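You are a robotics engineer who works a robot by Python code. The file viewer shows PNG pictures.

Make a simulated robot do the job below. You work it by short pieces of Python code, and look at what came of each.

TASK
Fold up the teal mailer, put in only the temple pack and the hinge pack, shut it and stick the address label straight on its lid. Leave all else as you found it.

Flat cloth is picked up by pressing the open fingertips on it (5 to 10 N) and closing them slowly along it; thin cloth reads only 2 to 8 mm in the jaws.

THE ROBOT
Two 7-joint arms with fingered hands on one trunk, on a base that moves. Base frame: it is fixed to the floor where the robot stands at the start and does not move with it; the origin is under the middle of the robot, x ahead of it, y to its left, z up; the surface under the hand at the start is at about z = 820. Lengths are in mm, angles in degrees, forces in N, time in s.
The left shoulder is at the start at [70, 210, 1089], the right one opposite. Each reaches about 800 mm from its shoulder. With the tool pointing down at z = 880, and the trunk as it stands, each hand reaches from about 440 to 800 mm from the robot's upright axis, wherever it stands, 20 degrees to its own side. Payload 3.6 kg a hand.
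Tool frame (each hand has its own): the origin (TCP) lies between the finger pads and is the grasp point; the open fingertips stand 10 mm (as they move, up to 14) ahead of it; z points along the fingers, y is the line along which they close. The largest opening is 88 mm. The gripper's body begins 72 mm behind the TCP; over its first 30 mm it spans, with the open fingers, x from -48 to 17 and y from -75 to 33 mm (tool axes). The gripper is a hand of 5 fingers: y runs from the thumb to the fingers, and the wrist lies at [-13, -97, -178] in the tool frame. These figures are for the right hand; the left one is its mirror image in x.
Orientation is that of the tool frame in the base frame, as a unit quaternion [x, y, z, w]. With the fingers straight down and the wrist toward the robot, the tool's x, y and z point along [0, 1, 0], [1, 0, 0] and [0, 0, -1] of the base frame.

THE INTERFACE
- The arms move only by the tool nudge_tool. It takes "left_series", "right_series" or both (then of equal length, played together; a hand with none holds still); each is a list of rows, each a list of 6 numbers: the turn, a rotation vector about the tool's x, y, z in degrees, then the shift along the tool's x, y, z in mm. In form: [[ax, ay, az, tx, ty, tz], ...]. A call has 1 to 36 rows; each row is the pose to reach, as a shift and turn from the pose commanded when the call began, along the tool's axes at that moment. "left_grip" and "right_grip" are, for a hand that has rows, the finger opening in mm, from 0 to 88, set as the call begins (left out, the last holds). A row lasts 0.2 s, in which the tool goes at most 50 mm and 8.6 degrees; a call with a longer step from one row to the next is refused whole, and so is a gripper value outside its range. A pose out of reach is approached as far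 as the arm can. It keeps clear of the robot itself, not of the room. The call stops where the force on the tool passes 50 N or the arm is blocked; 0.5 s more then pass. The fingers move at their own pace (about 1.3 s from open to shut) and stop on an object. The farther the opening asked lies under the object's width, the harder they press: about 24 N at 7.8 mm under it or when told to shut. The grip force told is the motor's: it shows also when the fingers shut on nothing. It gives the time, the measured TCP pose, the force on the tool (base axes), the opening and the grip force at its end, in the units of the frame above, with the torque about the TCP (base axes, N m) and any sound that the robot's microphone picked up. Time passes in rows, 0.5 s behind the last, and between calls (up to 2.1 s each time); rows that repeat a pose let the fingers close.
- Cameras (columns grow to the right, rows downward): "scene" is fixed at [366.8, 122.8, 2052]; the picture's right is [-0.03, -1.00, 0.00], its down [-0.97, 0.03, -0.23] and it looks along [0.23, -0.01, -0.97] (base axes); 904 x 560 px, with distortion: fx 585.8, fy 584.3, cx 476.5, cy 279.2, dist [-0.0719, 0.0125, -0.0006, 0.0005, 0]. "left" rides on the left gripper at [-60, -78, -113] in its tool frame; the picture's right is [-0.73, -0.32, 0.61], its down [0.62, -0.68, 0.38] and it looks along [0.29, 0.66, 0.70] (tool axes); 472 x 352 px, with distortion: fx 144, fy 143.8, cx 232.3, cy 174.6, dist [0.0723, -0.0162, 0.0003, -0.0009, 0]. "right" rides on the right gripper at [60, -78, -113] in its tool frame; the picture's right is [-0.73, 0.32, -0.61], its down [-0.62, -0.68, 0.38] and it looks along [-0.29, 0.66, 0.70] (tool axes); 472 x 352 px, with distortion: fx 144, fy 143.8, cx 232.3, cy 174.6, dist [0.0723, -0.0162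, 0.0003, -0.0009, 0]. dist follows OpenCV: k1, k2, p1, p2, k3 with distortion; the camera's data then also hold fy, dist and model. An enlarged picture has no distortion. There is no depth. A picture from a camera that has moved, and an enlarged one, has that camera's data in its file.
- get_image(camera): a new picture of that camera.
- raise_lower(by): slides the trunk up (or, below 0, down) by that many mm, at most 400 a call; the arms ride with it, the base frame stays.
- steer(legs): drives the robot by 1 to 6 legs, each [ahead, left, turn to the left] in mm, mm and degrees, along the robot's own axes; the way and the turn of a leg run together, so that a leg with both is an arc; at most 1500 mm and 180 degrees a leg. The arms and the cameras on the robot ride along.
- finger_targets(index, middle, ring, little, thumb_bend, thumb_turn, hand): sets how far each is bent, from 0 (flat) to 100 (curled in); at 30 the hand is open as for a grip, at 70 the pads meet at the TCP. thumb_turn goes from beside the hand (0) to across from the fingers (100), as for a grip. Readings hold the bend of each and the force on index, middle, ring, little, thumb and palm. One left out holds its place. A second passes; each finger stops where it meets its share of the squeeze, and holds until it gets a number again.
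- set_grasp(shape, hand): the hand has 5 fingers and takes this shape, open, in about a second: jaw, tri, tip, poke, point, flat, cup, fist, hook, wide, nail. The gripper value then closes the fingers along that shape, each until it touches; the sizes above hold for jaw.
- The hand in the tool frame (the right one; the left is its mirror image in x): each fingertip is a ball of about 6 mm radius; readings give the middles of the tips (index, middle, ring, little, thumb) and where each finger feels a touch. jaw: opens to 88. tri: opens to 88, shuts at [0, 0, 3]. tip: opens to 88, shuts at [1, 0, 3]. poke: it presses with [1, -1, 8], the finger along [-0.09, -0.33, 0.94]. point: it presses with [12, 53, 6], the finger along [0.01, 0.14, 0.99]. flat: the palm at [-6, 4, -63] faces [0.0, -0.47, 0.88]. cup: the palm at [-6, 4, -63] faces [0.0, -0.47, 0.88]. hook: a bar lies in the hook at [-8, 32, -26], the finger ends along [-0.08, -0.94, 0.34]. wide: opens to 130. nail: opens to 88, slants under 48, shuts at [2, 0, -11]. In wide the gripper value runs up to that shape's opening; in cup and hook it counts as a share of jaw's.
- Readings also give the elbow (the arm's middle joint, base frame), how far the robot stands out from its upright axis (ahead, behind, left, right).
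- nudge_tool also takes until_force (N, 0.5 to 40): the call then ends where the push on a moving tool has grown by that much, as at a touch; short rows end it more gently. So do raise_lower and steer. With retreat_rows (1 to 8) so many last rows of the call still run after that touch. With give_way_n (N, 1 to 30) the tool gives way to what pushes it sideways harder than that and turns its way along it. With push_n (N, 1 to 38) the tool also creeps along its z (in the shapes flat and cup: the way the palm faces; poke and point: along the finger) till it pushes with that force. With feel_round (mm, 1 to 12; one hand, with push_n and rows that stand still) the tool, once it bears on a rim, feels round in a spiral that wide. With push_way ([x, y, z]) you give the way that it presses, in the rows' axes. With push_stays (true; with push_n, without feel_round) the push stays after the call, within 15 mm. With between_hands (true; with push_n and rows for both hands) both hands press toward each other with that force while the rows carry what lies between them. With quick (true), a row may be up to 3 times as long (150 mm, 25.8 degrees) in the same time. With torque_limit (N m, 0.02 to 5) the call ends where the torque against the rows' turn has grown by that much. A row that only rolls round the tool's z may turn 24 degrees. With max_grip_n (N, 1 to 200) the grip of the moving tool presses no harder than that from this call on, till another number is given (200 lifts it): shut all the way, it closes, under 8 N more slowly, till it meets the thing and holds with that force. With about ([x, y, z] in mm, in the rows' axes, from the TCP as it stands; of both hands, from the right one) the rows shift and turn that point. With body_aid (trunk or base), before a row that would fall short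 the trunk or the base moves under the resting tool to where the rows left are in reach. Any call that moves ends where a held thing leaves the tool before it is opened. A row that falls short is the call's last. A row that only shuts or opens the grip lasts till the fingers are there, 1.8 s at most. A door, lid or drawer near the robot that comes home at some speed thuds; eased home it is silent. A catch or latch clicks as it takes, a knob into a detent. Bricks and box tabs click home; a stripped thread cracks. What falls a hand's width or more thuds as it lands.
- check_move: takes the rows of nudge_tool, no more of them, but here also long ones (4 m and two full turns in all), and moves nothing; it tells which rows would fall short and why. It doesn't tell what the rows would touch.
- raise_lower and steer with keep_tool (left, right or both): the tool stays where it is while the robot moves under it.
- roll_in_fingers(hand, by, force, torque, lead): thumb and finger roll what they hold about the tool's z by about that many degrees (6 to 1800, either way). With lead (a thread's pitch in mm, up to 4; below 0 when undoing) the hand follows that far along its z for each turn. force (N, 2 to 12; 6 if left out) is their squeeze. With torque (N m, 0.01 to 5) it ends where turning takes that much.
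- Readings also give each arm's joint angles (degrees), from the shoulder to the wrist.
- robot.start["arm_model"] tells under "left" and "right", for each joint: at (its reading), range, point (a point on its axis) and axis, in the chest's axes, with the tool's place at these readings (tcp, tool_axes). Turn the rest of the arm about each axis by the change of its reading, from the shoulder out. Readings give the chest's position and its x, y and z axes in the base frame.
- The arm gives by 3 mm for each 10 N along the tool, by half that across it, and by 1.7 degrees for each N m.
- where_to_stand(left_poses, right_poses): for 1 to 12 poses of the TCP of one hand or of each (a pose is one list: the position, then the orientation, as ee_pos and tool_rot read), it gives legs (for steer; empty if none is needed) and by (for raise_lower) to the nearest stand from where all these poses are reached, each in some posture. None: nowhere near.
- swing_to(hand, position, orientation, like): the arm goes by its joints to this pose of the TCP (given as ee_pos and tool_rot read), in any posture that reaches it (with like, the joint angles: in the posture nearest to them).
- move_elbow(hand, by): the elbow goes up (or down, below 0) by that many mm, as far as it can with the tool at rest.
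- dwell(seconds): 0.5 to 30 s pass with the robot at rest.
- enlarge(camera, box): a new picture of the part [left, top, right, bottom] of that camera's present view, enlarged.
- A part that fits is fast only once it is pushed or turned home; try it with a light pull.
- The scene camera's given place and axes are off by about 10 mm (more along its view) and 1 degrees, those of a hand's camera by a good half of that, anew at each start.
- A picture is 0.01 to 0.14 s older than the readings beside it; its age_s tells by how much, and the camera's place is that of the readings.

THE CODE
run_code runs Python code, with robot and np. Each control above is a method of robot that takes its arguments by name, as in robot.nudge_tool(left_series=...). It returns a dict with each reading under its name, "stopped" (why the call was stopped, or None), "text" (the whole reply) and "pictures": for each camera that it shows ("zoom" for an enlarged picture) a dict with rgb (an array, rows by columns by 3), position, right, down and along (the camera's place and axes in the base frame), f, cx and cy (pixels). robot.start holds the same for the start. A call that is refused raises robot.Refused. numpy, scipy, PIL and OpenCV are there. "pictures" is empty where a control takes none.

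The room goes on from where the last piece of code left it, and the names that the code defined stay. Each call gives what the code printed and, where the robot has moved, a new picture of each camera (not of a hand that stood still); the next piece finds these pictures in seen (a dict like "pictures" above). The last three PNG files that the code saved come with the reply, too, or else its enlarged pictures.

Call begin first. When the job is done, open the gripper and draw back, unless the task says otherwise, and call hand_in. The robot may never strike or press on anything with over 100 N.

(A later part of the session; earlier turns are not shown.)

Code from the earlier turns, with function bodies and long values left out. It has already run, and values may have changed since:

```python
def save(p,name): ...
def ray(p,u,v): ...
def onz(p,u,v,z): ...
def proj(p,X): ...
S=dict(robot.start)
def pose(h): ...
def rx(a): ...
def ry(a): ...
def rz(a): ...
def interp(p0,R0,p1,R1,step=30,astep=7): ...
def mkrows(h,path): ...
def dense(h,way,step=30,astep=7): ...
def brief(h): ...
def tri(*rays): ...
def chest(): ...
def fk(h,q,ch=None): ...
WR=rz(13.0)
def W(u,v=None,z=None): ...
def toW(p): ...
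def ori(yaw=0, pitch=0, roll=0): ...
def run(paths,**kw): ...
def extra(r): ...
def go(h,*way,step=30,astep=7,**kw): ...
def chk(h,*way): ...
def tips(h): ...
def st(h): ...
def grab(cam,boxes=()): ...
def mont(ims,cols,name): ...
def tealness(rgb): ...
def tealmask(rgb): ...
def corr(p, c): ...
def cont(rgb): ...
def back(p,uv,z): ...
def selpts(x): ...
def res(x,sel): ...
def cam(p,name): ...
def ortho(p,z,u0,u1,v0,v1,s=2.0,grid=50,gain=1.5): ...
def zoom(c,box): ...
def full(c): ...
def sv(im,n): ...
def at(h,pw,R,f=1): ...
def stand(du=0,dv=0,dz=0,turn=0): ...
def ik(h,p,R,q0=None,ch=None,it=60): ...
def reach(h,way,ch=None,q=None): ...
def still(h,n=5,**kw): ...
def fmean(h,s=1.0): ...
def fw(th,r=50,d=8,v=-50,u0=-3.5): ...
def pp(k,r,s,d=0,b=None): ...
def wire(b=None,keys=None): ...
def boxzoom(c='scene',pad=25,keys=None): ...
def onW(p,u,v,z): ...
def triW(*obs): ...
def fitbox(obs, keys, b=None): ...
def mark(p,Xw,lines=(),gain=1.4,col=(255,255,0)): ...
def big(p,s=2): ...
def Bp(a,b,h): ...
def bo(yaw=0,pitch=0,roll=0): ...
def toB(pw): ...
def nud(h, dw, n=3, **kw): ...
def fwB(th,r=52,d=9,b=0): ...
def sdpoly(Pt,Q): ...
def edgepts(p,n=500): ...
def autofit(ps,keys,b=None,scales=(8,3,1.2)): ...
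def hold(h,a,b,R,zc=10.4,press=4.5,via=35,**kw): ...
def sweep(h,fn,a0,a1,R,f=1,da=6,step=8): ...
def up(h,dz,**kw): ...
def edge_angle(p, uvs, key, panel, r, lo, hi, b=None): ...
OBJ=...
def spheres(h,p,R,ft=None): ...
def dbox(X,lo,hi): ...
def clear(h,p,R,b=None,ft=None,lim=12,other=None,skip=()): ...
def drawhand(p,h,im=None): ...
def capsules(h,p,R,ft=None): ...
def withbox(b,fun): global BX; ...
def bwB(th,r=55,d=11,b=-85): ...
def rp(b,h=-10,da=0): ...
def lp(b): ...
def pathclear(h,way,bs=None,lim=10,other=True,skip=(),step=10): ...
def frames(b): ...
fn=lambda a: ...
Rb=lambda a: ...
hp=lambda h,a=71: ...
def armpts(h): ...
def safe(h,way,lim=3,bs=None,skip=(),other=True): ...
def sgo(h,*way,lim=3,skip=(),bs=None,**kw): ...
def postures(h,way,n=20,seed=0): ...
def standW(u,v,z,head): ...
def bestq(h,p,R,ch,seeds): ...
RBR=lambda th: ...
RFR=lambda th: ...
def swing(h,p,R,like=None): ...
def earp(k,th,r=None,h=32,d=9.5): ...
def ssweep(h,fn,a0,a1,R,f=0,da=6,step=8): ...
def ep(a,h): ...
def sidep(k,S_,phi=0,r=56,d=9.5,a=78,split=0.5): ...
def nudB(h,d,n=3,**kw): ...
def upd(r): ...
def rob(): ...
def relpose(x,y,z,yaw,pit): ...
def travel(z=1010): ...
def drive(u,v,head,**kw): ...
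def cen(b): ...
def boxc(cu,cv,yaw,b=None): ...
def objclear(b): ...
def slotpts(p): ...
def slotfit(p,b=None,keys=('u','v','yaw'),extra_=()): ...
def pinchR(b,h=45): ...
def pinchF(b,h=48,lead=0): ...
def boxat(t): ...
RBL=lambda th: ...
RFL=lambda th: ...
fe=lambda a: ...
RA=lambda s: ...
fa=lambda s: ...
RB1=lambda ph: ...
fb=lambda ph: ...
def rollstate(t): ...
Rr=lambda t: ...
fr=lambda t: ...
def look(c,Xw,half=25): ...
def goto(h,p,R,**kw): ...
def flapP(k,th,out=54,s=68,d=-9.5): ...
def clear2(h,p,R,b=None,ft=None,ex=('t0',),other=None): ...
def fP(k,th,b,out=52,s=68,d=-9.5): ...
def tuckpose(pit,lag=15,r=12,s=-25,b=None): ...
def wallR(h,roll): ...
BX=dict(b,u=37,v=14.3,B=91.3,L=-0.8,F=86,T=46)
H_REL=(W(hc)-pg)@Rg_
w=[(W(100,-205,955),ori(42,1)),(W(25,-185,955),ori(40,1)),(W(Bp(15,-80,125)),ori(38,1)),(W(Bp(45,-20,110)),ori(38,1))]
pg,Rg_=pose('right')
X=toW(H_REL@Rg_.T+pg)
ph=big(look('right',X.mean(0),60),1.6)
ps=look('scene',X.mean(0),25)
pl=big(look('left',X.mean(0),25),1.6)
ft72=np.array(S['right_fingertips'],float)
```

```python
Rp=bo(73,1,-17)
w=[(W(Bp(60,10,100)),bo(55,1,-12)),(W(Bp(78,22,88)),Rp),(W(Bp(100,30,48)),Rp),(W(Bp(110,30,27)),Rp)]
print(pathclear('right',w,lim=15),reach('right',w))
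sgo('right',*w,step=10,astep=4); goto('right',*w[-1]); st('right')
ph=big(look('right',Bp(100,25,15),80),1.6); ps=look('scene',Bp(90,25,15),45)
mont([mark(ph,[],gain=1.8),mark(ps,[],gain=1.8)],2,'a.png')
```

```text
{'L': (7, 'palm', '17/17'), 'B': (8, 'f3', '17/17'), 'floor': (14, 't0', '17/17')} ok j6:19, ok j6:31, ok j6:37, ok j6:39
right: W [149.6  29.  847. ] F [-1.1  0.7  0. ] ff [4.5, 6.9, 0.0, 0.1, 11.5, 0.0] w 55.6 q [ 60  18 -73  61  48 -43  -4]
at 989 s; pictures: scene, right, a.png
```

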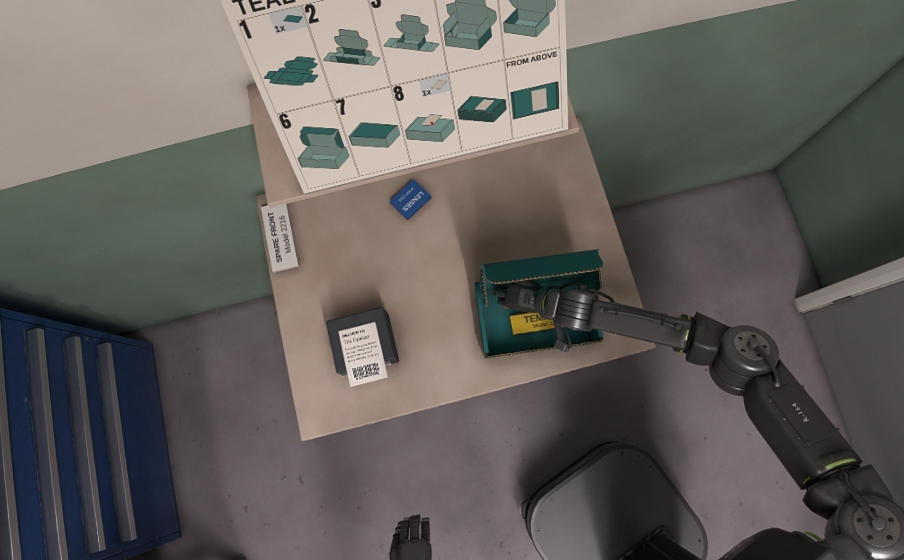

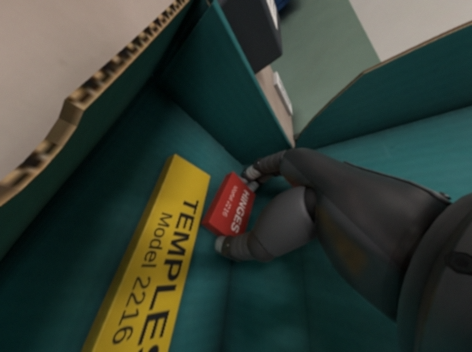

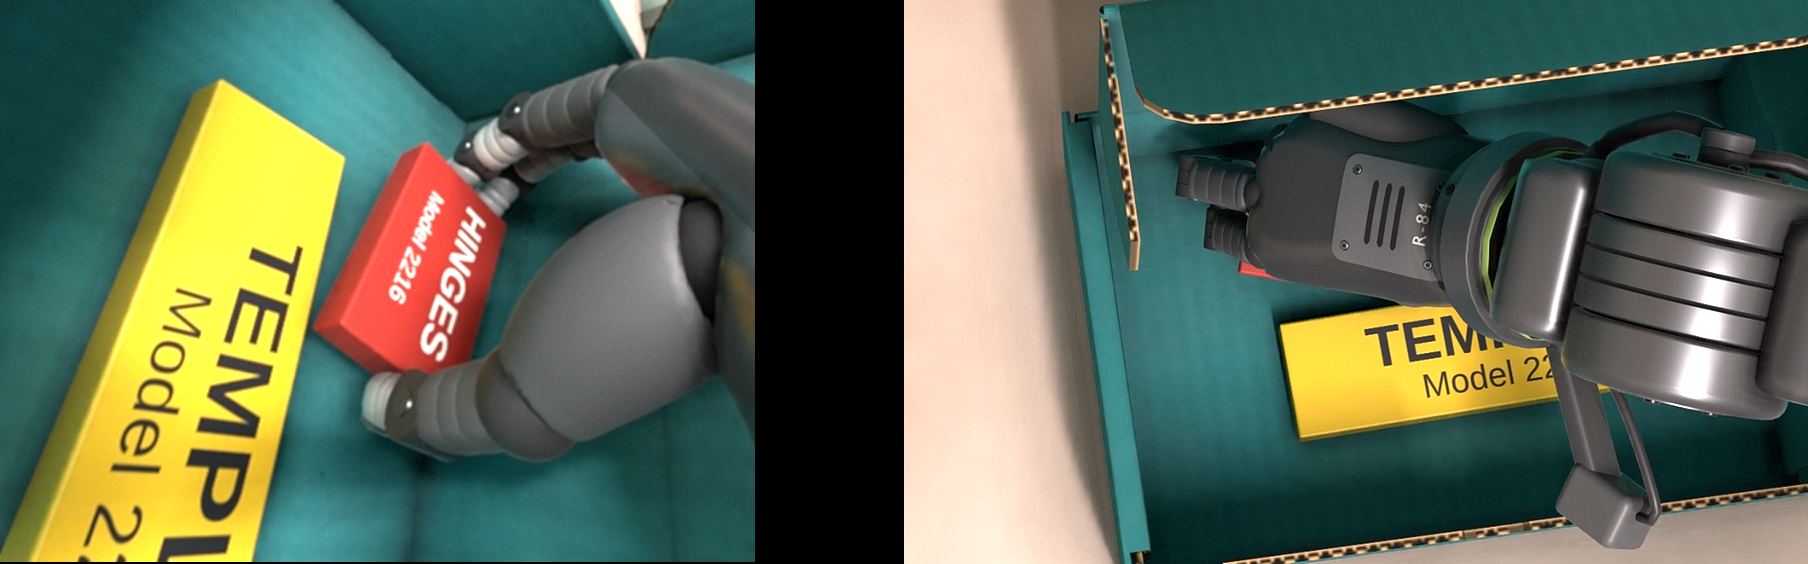

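```python
r=nudB('right',[1.5,0,-17],8,until_force=2.5); print(r['stopped']); st('right'); print(toB(toW(pose('right')[0])))
still('right',6,right_grip=72); st('right')
sgo('right',(W(Bp(108,30,30)),Rp),(W(Bp(100,28,48)),Rp),(W(Bp(78,22,88)),Rp),(W(Bp(55,5,110)),bo(55,1,-10)),(W(Bp(10,-80,130)),bo(40,1)),(W(Bp(0,-220,190)),bo(35,5)),lim=-3,step=12,max_grip_n=200)
p=boxzoom(pad=20); sv(mark(p,[],wire(BX,['F','TL','TR'])),'a.png'); st('right')
```

```text
stopped in row 8 (right hand): the force on the tool changed by as much as was asked; the commanded pose now lies on the row's line, as far along as the tool got
right: W [151.4  29.3 834.9] F [-0.4  0.5  1.2] ff [5.9, 6.8, 0.1, 0.1, 11.6, 0.1] w 55.6 q [ 60  17 -73  58  48 -41  -5]
[111.5  29.5  12.9]
right: W [149.1  29.1 834. ] F [-0.9  0.1  0.5] ff [0.0, 0.0, 0.0, 0.5, 0.0, 0.1] w 73.6 q [ 60  17 -73  58  47 -41  -5]
right: W [  10.6 -204.3 1011.8] F [ 0.1  0.2 -0.7] ff [0.0, 0.0, 0.0, 0.0, 0.0, 0.0] w 73.6 q [ 57  74 -61 134  49 -67  54]
at 1000 s; pictures: scene, right, a.png
```

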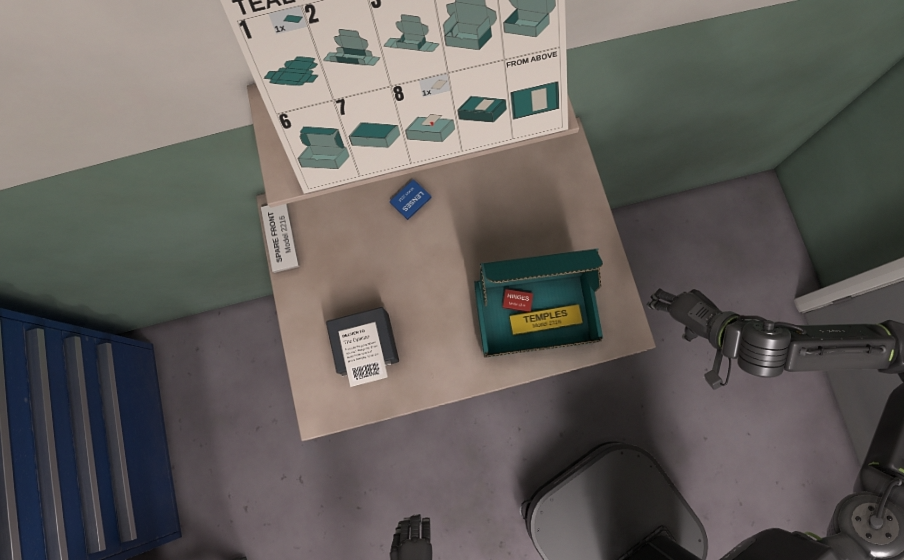

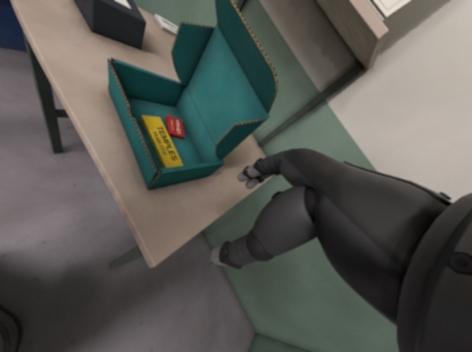

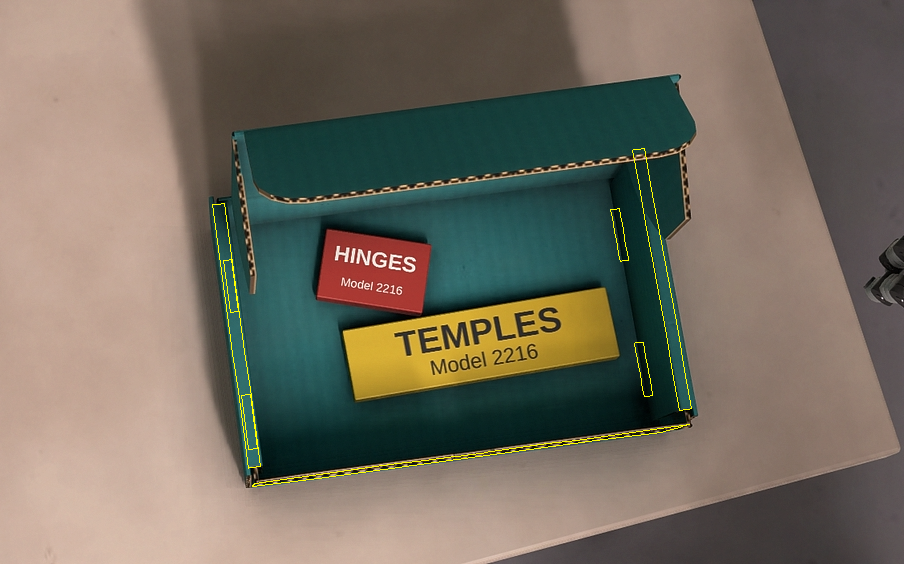

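```python
OBJ.pop('hinge',None); OBJ.pop('temple',None)
upd(robot.set_grasp(shape='jaw',hand='right'))
# right hand a bit outward so that the base can turn and sidestep
drive(-520,-130,-7.3); st('right'); st('left')
drive(-490,85,-7.3); st('right'); st('left')
pz=boxzoom(pad=25); pr=look('right',Bp(90,0,130),120); pl=look('left',Bp(90,0,130),100)
b=autofit([pz,pr,pl],['u','v','yaw','B','L','T'],BX)
mont([mark(pz,[],wire(b)),mark(big(pr,1.6),[],wire(b)),mark(big(pl,1.6),[],wire(b))],2,'a.png')
```

```text
(array([-524. , -128.4,    0. ]), -7.2) [-522.2 -126.9 1212.5]
right: W [ -94.6 -425.3 1012.5] F [-0.1 -0.9  0.3] ff [0.1, 0.0, 0.1, 0.0, 0.0, 0.0] w 81.5 q [ 57  74 -61 134  49 -67  54]
left: W [ -86.2  150.9 1022.6] F [-0.5  0.5  0.7] ff [0.0, 0.0, 0.0, 0.0, 0.1, 0.0] w 52.3 q [ 110  105 -113  132   86  -43   -4]
(array([-490.9,   88.6,    0. ]), -6.8) [-486.6   89.5 1213. ]
right: W [ -57.9 -206.4 1011.8] F [-0.3 -0.2 -0.7] ff [0.0, 0.0, 0.1, 0.0, 0.0, 0.0] w 81.5 q [ 57  74 -61 134  49 -67  54]
left: W [ -52.6  370.5 1021.6] F [ 0.2 -0.3  0.7] ff [0.0, 0.0, 0.1, 0.1, 0.0, 0.0] w 52.3 q [ 110  105 -113  131   86  -43   -4]
{'u': 41.6, 'v': 14.4, 'yaw': -7.3, 'B': 97.5, 'L': -8.9, 'T': 45.3} inl 0.43
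at 1008 s; pictures: scene, right, left, a.png
```

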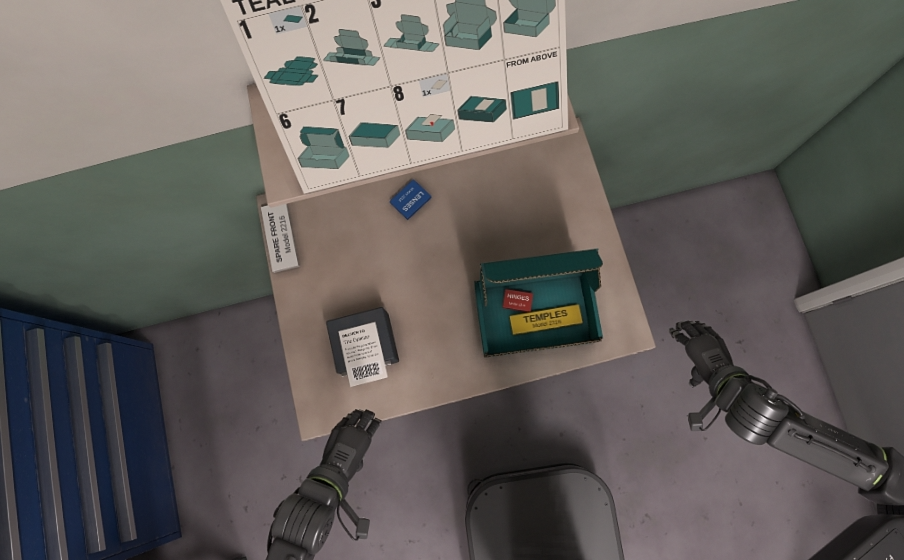

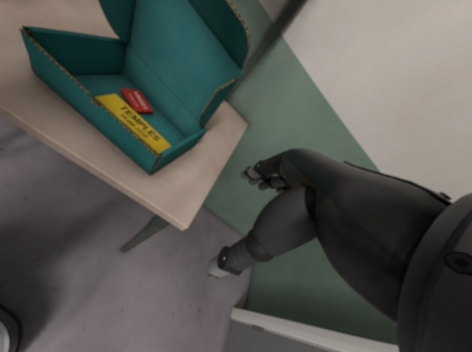

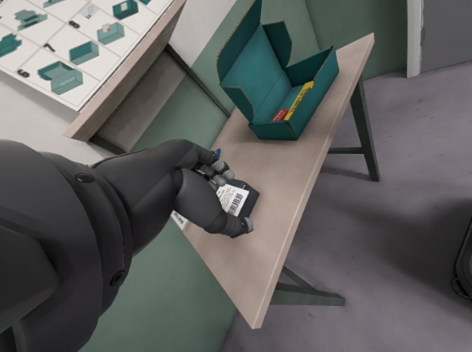

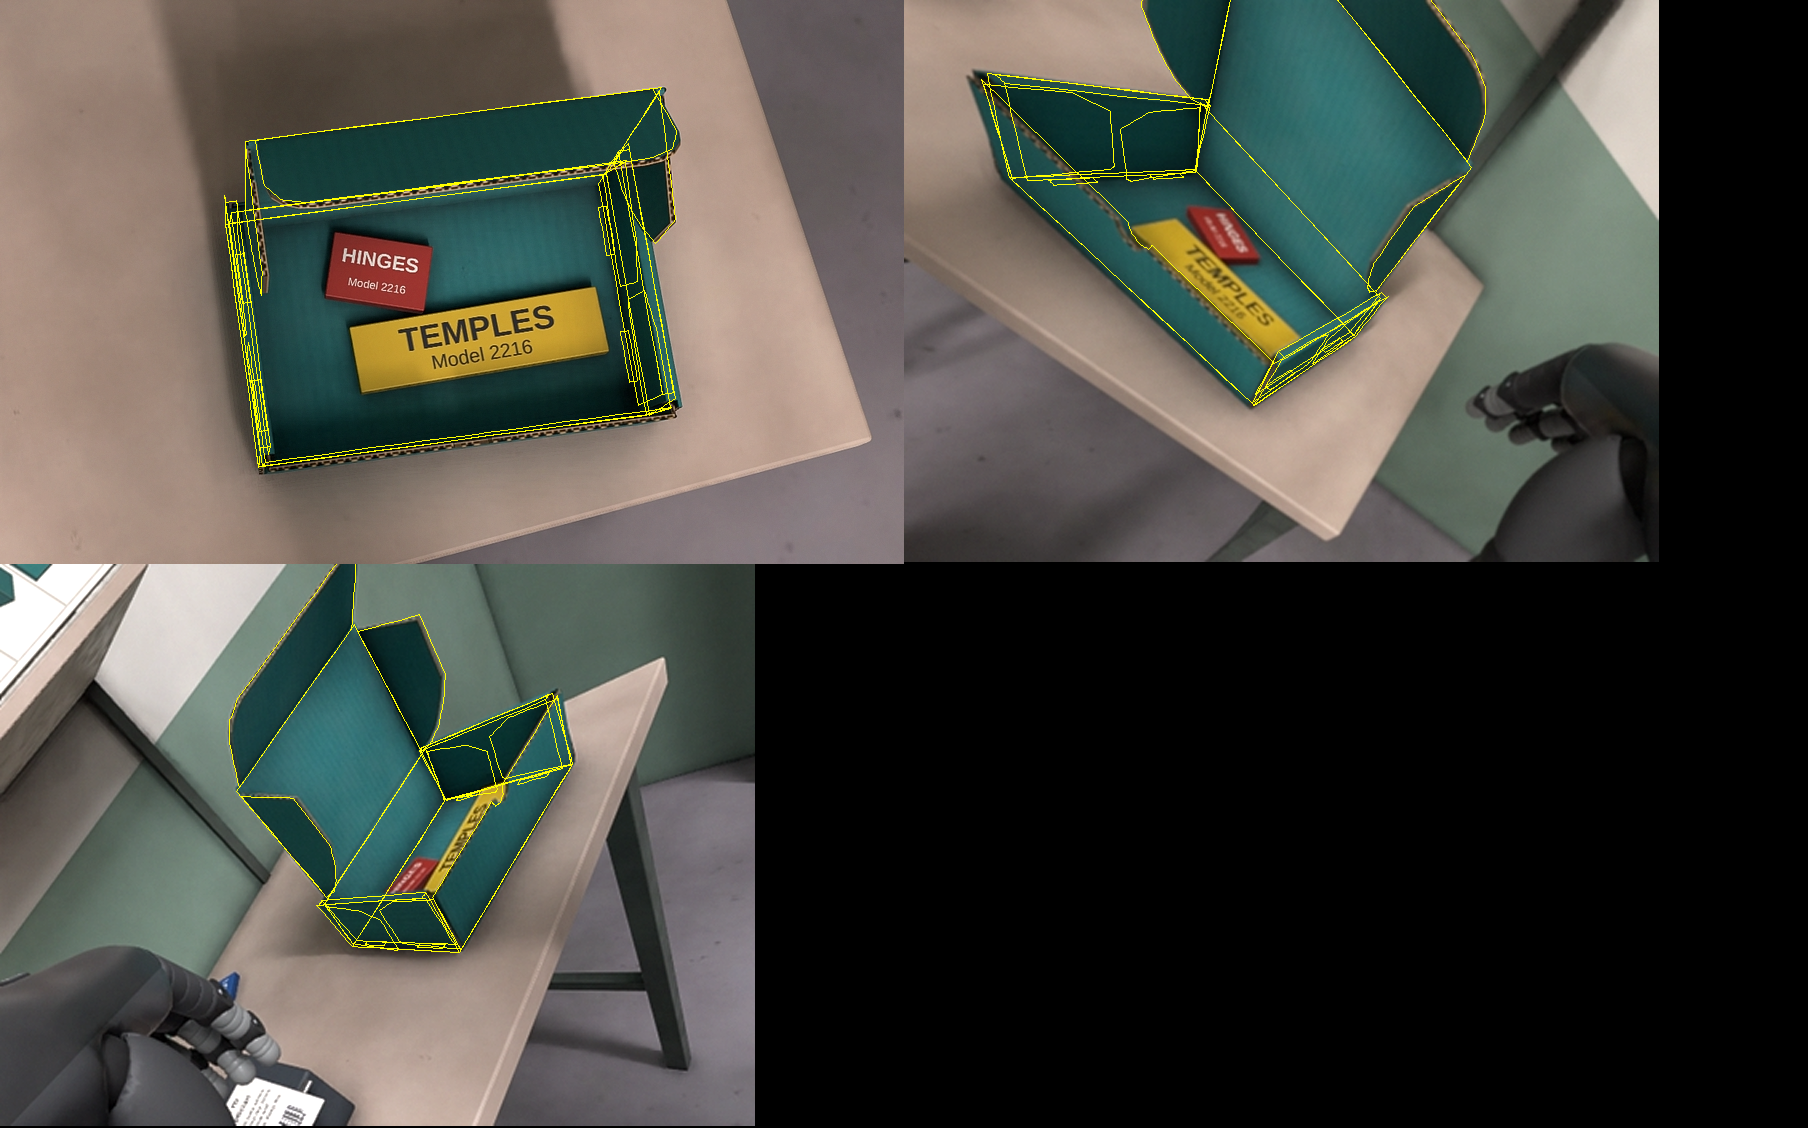

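```python
BX=dict(BX,u=38,v=15,yaw=-7.3,B=91.3,L=-1.2,T=45,F=86)
sgo('left',(W(Bp(-10,230,170)),bo(-15,3,-15)),left_grip=60,max_grip_n=200,step=25); upd(robot.dwell(seconds=0.8))
Rw=wallR('left',-36)
w=[at('left',Bp(70,150,125),Rw,0),at('left',Bp(100,123,100),Rw,0),at('left',Bp(100,116,88),Rw,0)]
sgo('left',*w,lim=-1,step=15); goto('left',*w[-1]); print(toB(tips('left')).round(1))
p1=look('scene',Bp(70,110,75),48); pl=look('left',Bp(70,115,75),60); pf=full('left')
T0=tips('left')[[0,4]].copy(); T0[:,2]=822+74.5
mont([mark(p1,T0,wire(BX,['TL'])),mark(big(pl,1.6),T0,wire(BX,['TL'])),mark(big(pf,1.6),[],wire(BX,['F','B','L','LL','LR','TR']))],2,'a.png')
```

```text
[[100.1 116.6  89.2]
 [ 98.7 128.1  81.3]
 [ 97.8 141.4  75.6]
 [ 97.6 158.4  76.4]
 [ 27.1 116.6  89.1]]
at 1022 s; pictures: scene, left, a.png
```

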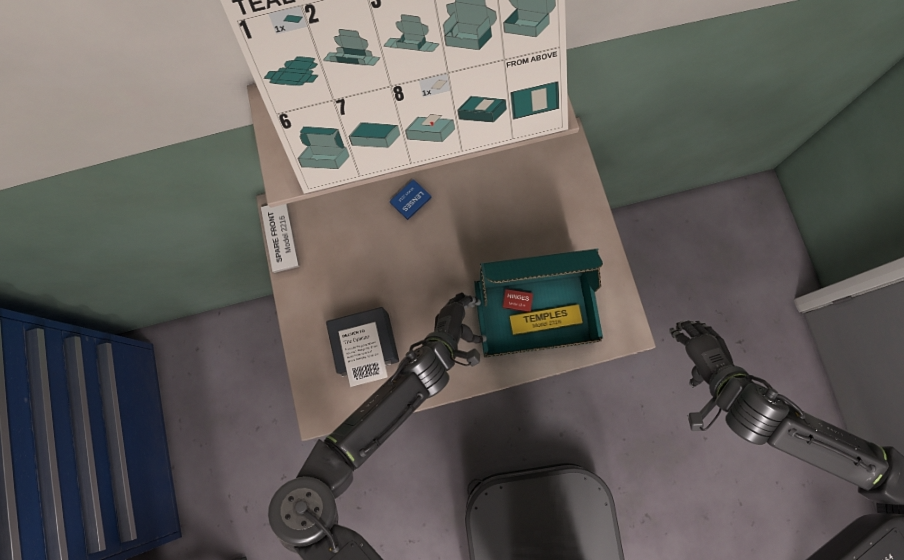

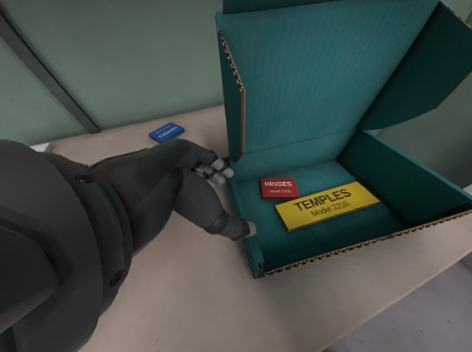

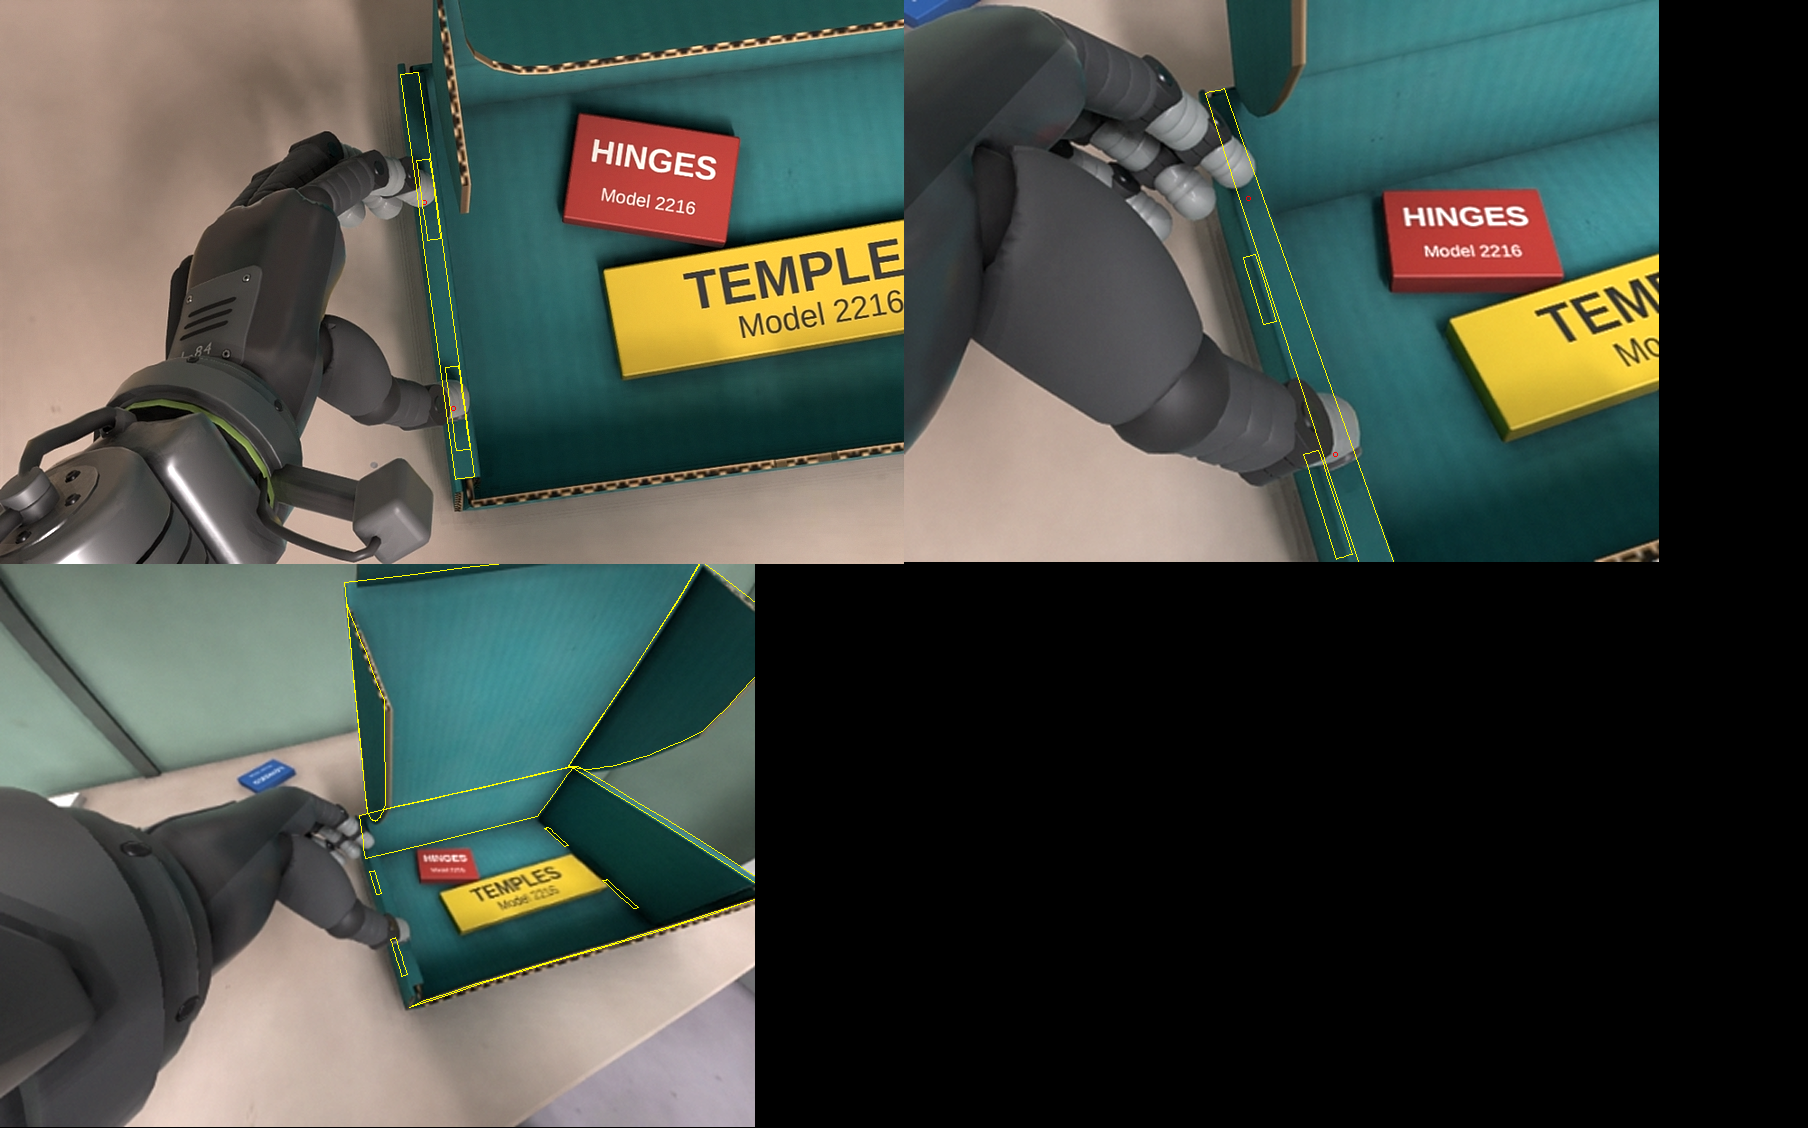

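```python
nudB('left',[0,-1.6,-5],3)
r=nud('left',[0,0,-8],4,until_force=2.5); print(r['stopped']); st('left')
R0=pose('left')[1]; rv=np.degrees(R0.T@WR@rz(BX['yaw'])@np.array([0,np.radians(1.0),0])); t=R0.T@WR@rz(BX['yaw'])@np.array([0,-0.7,-4.5])
upd(robot.nudge_tool(left_series=[list(map(float,np.r_[rv,t]*k)) for k in (.33,.66,1)])); st('left'); print(toB(tips('left'))[[0,4]].round(1))
still('right',4,right_grip=88); print(S['right_fingertips'])
MID=np.array(S['right_fingertips'][1],float); THB=np.array(S['right_fingertips'][4],float)
SB=-22
def state(phi,T,Bw=None):
    Bw=Bw if Bw is not None else np.interp(phi,[0,8],[91.3,94]); return dict(BX,B=Bw,L=phi+90-Bw,T=T)
def p0pose(T,r=52,pit=8,phi=1): 
    b=state(phi,T); return at('right',pp('T',r,SB,-9,b),bo(0,pit),MID),b
def p1pose(phi,s,pit=0,T=64):
    b=state(phi,T); return at('right',pp('L',s,SB,-9,b),bo(0,pit),MID),b
for T in (45,70,100): w,b=p0pose(T); print('P0',T,reach('right',[w]),clear('right',*w,b=b,lim=8,other=True))
for phi,s in ((0,133),(10,133),(20,133),(30,133),(40,131),(46,120),(52,105),(56,92)):
    w,b=p1pose(phi,s); print('P1',phi,reach('right',[w]),clear('right',*w,b=b,lim=10,other=True))
```

```text
stopped in row 4 (left hand): the force on the tool changed by as much as was asked; the commanded pose now lies on the row's line, as far along as the tool got
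left: W [116.4 125.  904.3] F [-0.8  0.2  1.2] ff [0.0, 0.0, 0.0, 0.0, 1.2, 0.0] w 60.3 q [  80   45 -106   92   52  -23   90]
left: W [115.5 127.9 903.2] F [-0.4  1.4  9.9] ff [6.0, 0.0, 0.1, 0.0, 4.2, 0.1] w 60.1 q [  80   44 -107   92   53  -22   89]
[[ 98.7 118.1  81. ]
 [ 24.9 116.7  81.5]]
[[5.2, 48.0, 3.3], [-9.6, 49.5, 2.9], [-22.9, 50.3, 0.2], [-36.8, 47.7, -17.4], [-0.1, -49.8, 1.1]]
P0 45 ok j6:12 [(-2, 'T', 't0')]
P0 70 ok j6:11 [(-2, 'T', 't0')]
P0 100 ok j6:10 [(-1, 'T', 't0')]
P1 0 ok j6:13 [(-4, 'L', 't0'), (-2, 'T', 't0')]
P1 10 ok j6:13 [(-3, 'L', 't0'), (0, 'T', 't0')]
P1 20 ok j6:12 [(-3, 'L', 't0'), (2, 'T', 't0')]
P1 30 ok j6:12 [(-2, 'L', 't0'), (4, 'T', 't0')]
P1 40 ok j6:11 [(-2, 'L', 't0'), (6, 'T', 't0')]
P1 46 ok j6:11 [(-2, 'L', 't0'), (7, 'T', 'tht')]
P1 52 ok j6:11 [(-2, 'L', 't0'), (2, 'T', 'tht')]
P1 56 ok j6:10 [(-4, 'T', 'tht'), (-2, 'L', 't0')]
at 1030 s; pictures: scene, left
```

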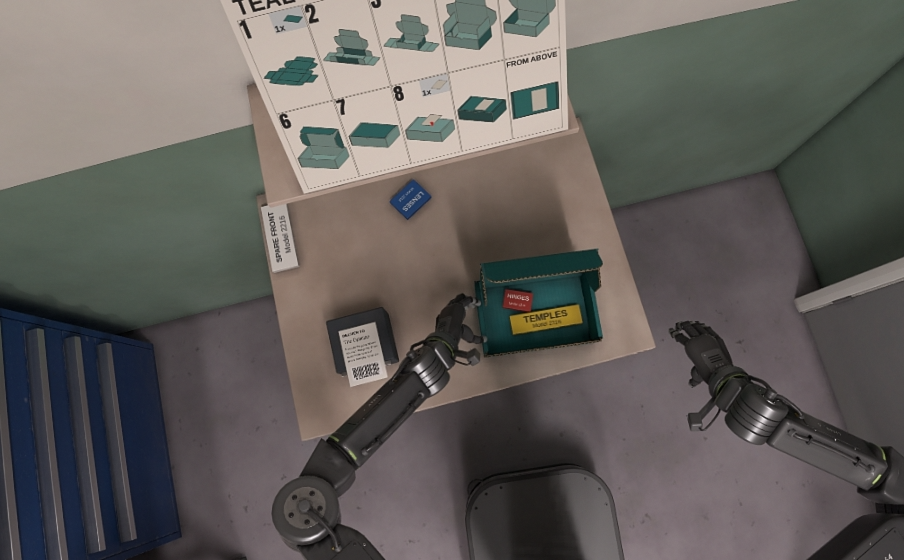

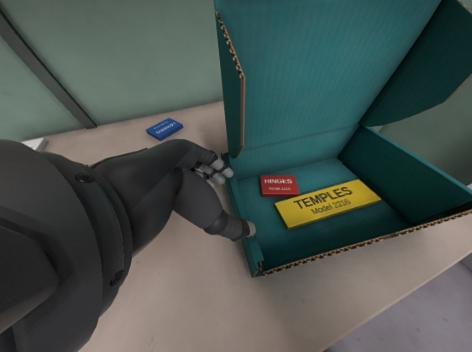

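```python
nudB('left',[0,-1,0],2); st('left')
YW=5
def p0pose(T,r=52,pit=8,phi=1,d=-9): 
    b=state(phi,T); return at('right',pp('T',r,SB,d,b),bo(YW,pit),MID),b
def p1pose(phi,s,pit=0,T=64,d=-9):
    b=state(phi,T); return at('right',pp('L',s,SB,d,b),bo(YW,pit),MID),b
w=[(W(Bp(60,-230,290)),bo(30,5)),(W(Bp(80,-100,315)),bo(15,8)),(W(Bp(82,-15,305)),bo(YW,8)),p0pose(45,d=-22)[0]]
print(pathclear('right',w,lim=15),chk('right',*w,p0pose(100)[0],p1pose(0,133)[0],p1pose(56,92)[0]))
sgo('right',*w,step=25); st('right')
```

```text
left: W [116.1 125.8 906. ] F [ 1.3  3.2 10.4] ff [2.9, 0.0, 0.0, 0.0, 7.9, 0.1] w 60.3 q [  81   44 -107   92   54  -22   89]
{'T': (7, 't0', '44/44')} every row is in reach
right: W [ 109.4  -11.7 1088.7] F [ 0.3 -0.8 -0.3] ff [0.1, 0.0, 0.0, 0.0, 0.0, 0.1] w 81.5 q [ 104   25 -100   96   58  -69   76]
at 1039 s; pictures: scene, right, left
```

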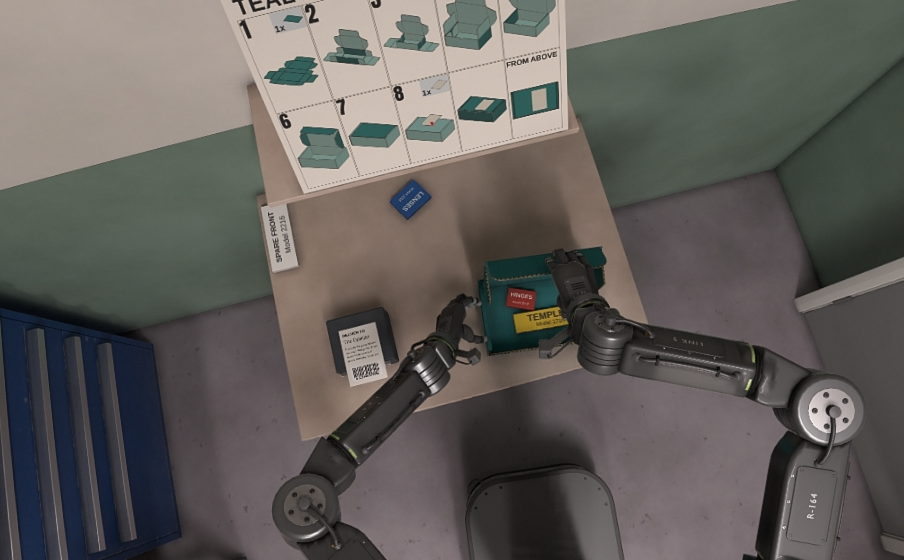

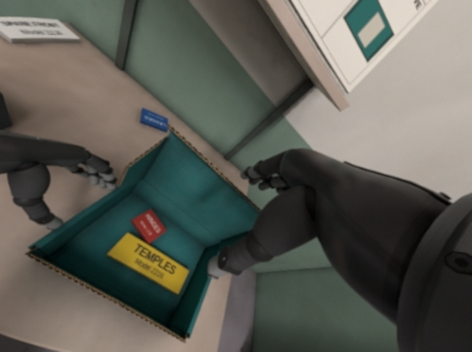

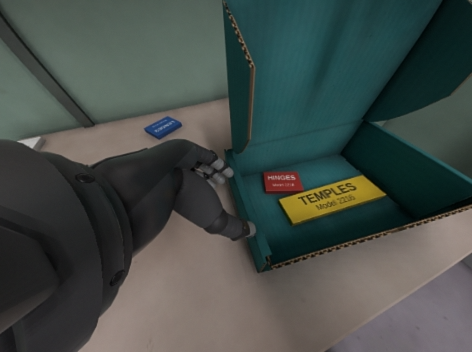

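```python
st('left'); print(toB(tips('left')).round(1))
p1=look('scene',Bp(70,110,75),48); pz=boxzoom(pad=25); pf=full('left'); pr=full('right')
b=autofit([pz,pf,pr],['u','v','yaw','rol','B','L'],BX)
mont([mark(p1,tips('left'),wire(BX,['TL'])),mark(pz,[],wire(BX)),mark(big(pf,1.6),[],wire(b,['F','B','L','LL','LR','TR'])),mark(big(pr,1.6),[],wire(b,['F','B','L','LL','LR','TR']))],2,'a.png')
```

```text
left: W [117.1 124.2 901.1] F [0.2 0.7 0.7] ff [0.8, 0.0, 0.0, 0.0, 0.1, 0.0] w 60.8 q [  80   44 -106   92   52  -22   89]
[[100.6 114.1  76.9]
 [ 99.3 125.6  70. ]
 [ 98.3 138.9  64.2]
 [ 98.2 156.   64.9]
 [ 27.7 114.5  78.9]]
{'u': 42.4, 'v': 5.3, 'yaw': -7.2, 'rol': -0.3, 'B': 96.6, 'L': -7.8} inl 0.52
at 1042 s; pictures: a.png
```

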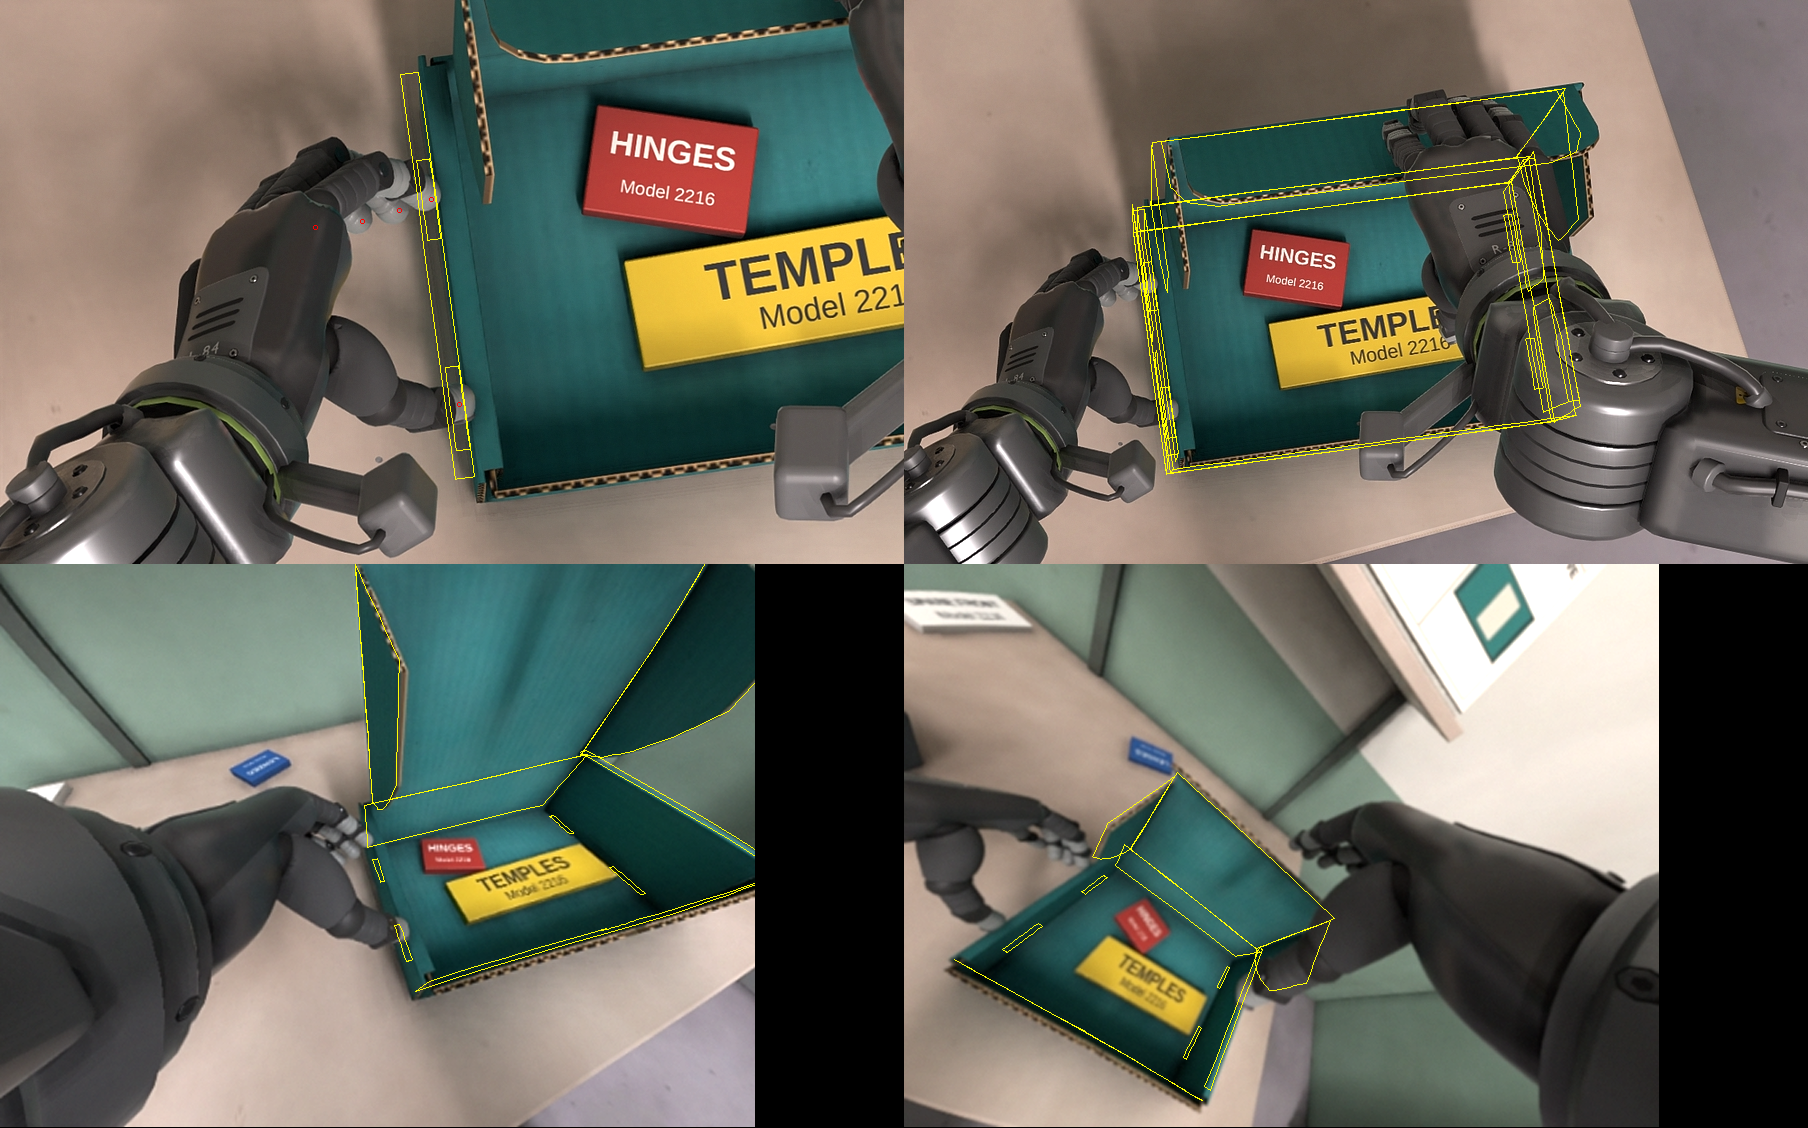

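```python
nudB('left',[0,10,4],3); nudB('left',[0,45,15],3); st('left')
BX=dict(BX,u=39,v=5.8,yaw=-7.2)
def rT(th): return 56-0.12*(th-46)
def tpose(phi,T,pit=0,d=-10,r=None,yaw=3):
    b=state(phi,T); r=rT(phi+T) if r is None else r
    return at('right',pp('T',r,-5,d,b),bo(yaw,pit),THB),b
seq=[(0,45),(1,70),(2,96),(10,97),(20,92),(30,86),(45,82),(52,82)]
for ph_,T in seq:
    w,b=tpose(ph_,T); print(ph_,T,toB(toW(w[0])).round(),reach('right',[w]),clear('right',*w,b=b,lim=12,other=True))
w=[(W(Bp(85,-15,310)),bo(5,5)),(W(Bp(160,-5,300)),bo(3,0)),tpose(0,45,d=-20)[0]]
print(pathclear('right',w,lim=15),chk('right',*w,*[tpose(*s)[0] for s in seq]))
sgo('right',*w,step=20); st('right')
pz=boxzoom(pad=25); pf=full('left'); pr=full('right')
mont([mark(pz,[],wire(BX)),mark(big(pf,1.6),tips('right'),wire(BX,['F','T','L','LL','LR','TR'])),mark(big(pr,1.6),[],wire(BX,['F','T','L','LL','LR','TR']))],2,'a.png')
```

```text
left: W [123.  179.1 918.5] F [-0.1  0.1 -0.1] ff [0.2, 0.1, 0.0, 0.0, 0.1, 0.1] w 57.2 q [  87   50 -113   92   70  -18   74]
0 45 [166.  -2. 267.] ok j6:17 [(-1, 'T', 'tht')]
1 70 [149.  -2. 247.] ok j6:17 [(-1, 'T', 'tht')]
2 96 [142.  -2. 223.] ok j6:18 [(-1, 'T', 'tht')]
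10 97 [120.  -2. 213.] ok j6:18 [(-1, 'T', 'tht')]
20 92 [ 97.  -2. 202.] ok j6:17 [(-1, 'T', 'tht')]
30 86 [ 75.  -2. 188.] ok j6:16 [(-1, 'T', 'tht')]
45 82 [ 49.  -2. 157.] ok j6:16 [(-1, 'T', 'tht')]
52 82 [ 41.  -2. 140.] ok j6:15 [(-1, 'T', 'tht'), (5, 'L', 't0')]
{'T': (9, 'tht', '16/16')} every row is in reach
right: W [ 207.5  -20.3 1094.1] F [-0.6 -0.3 -0.7] ff [0.0, 0.0, 0.1, 0.0, 0.0, 0.0] w 81.5 q [ 99   8 -96  52  74 -65  47]
at 1052 s; pictures: scene, right, left, a.png
```

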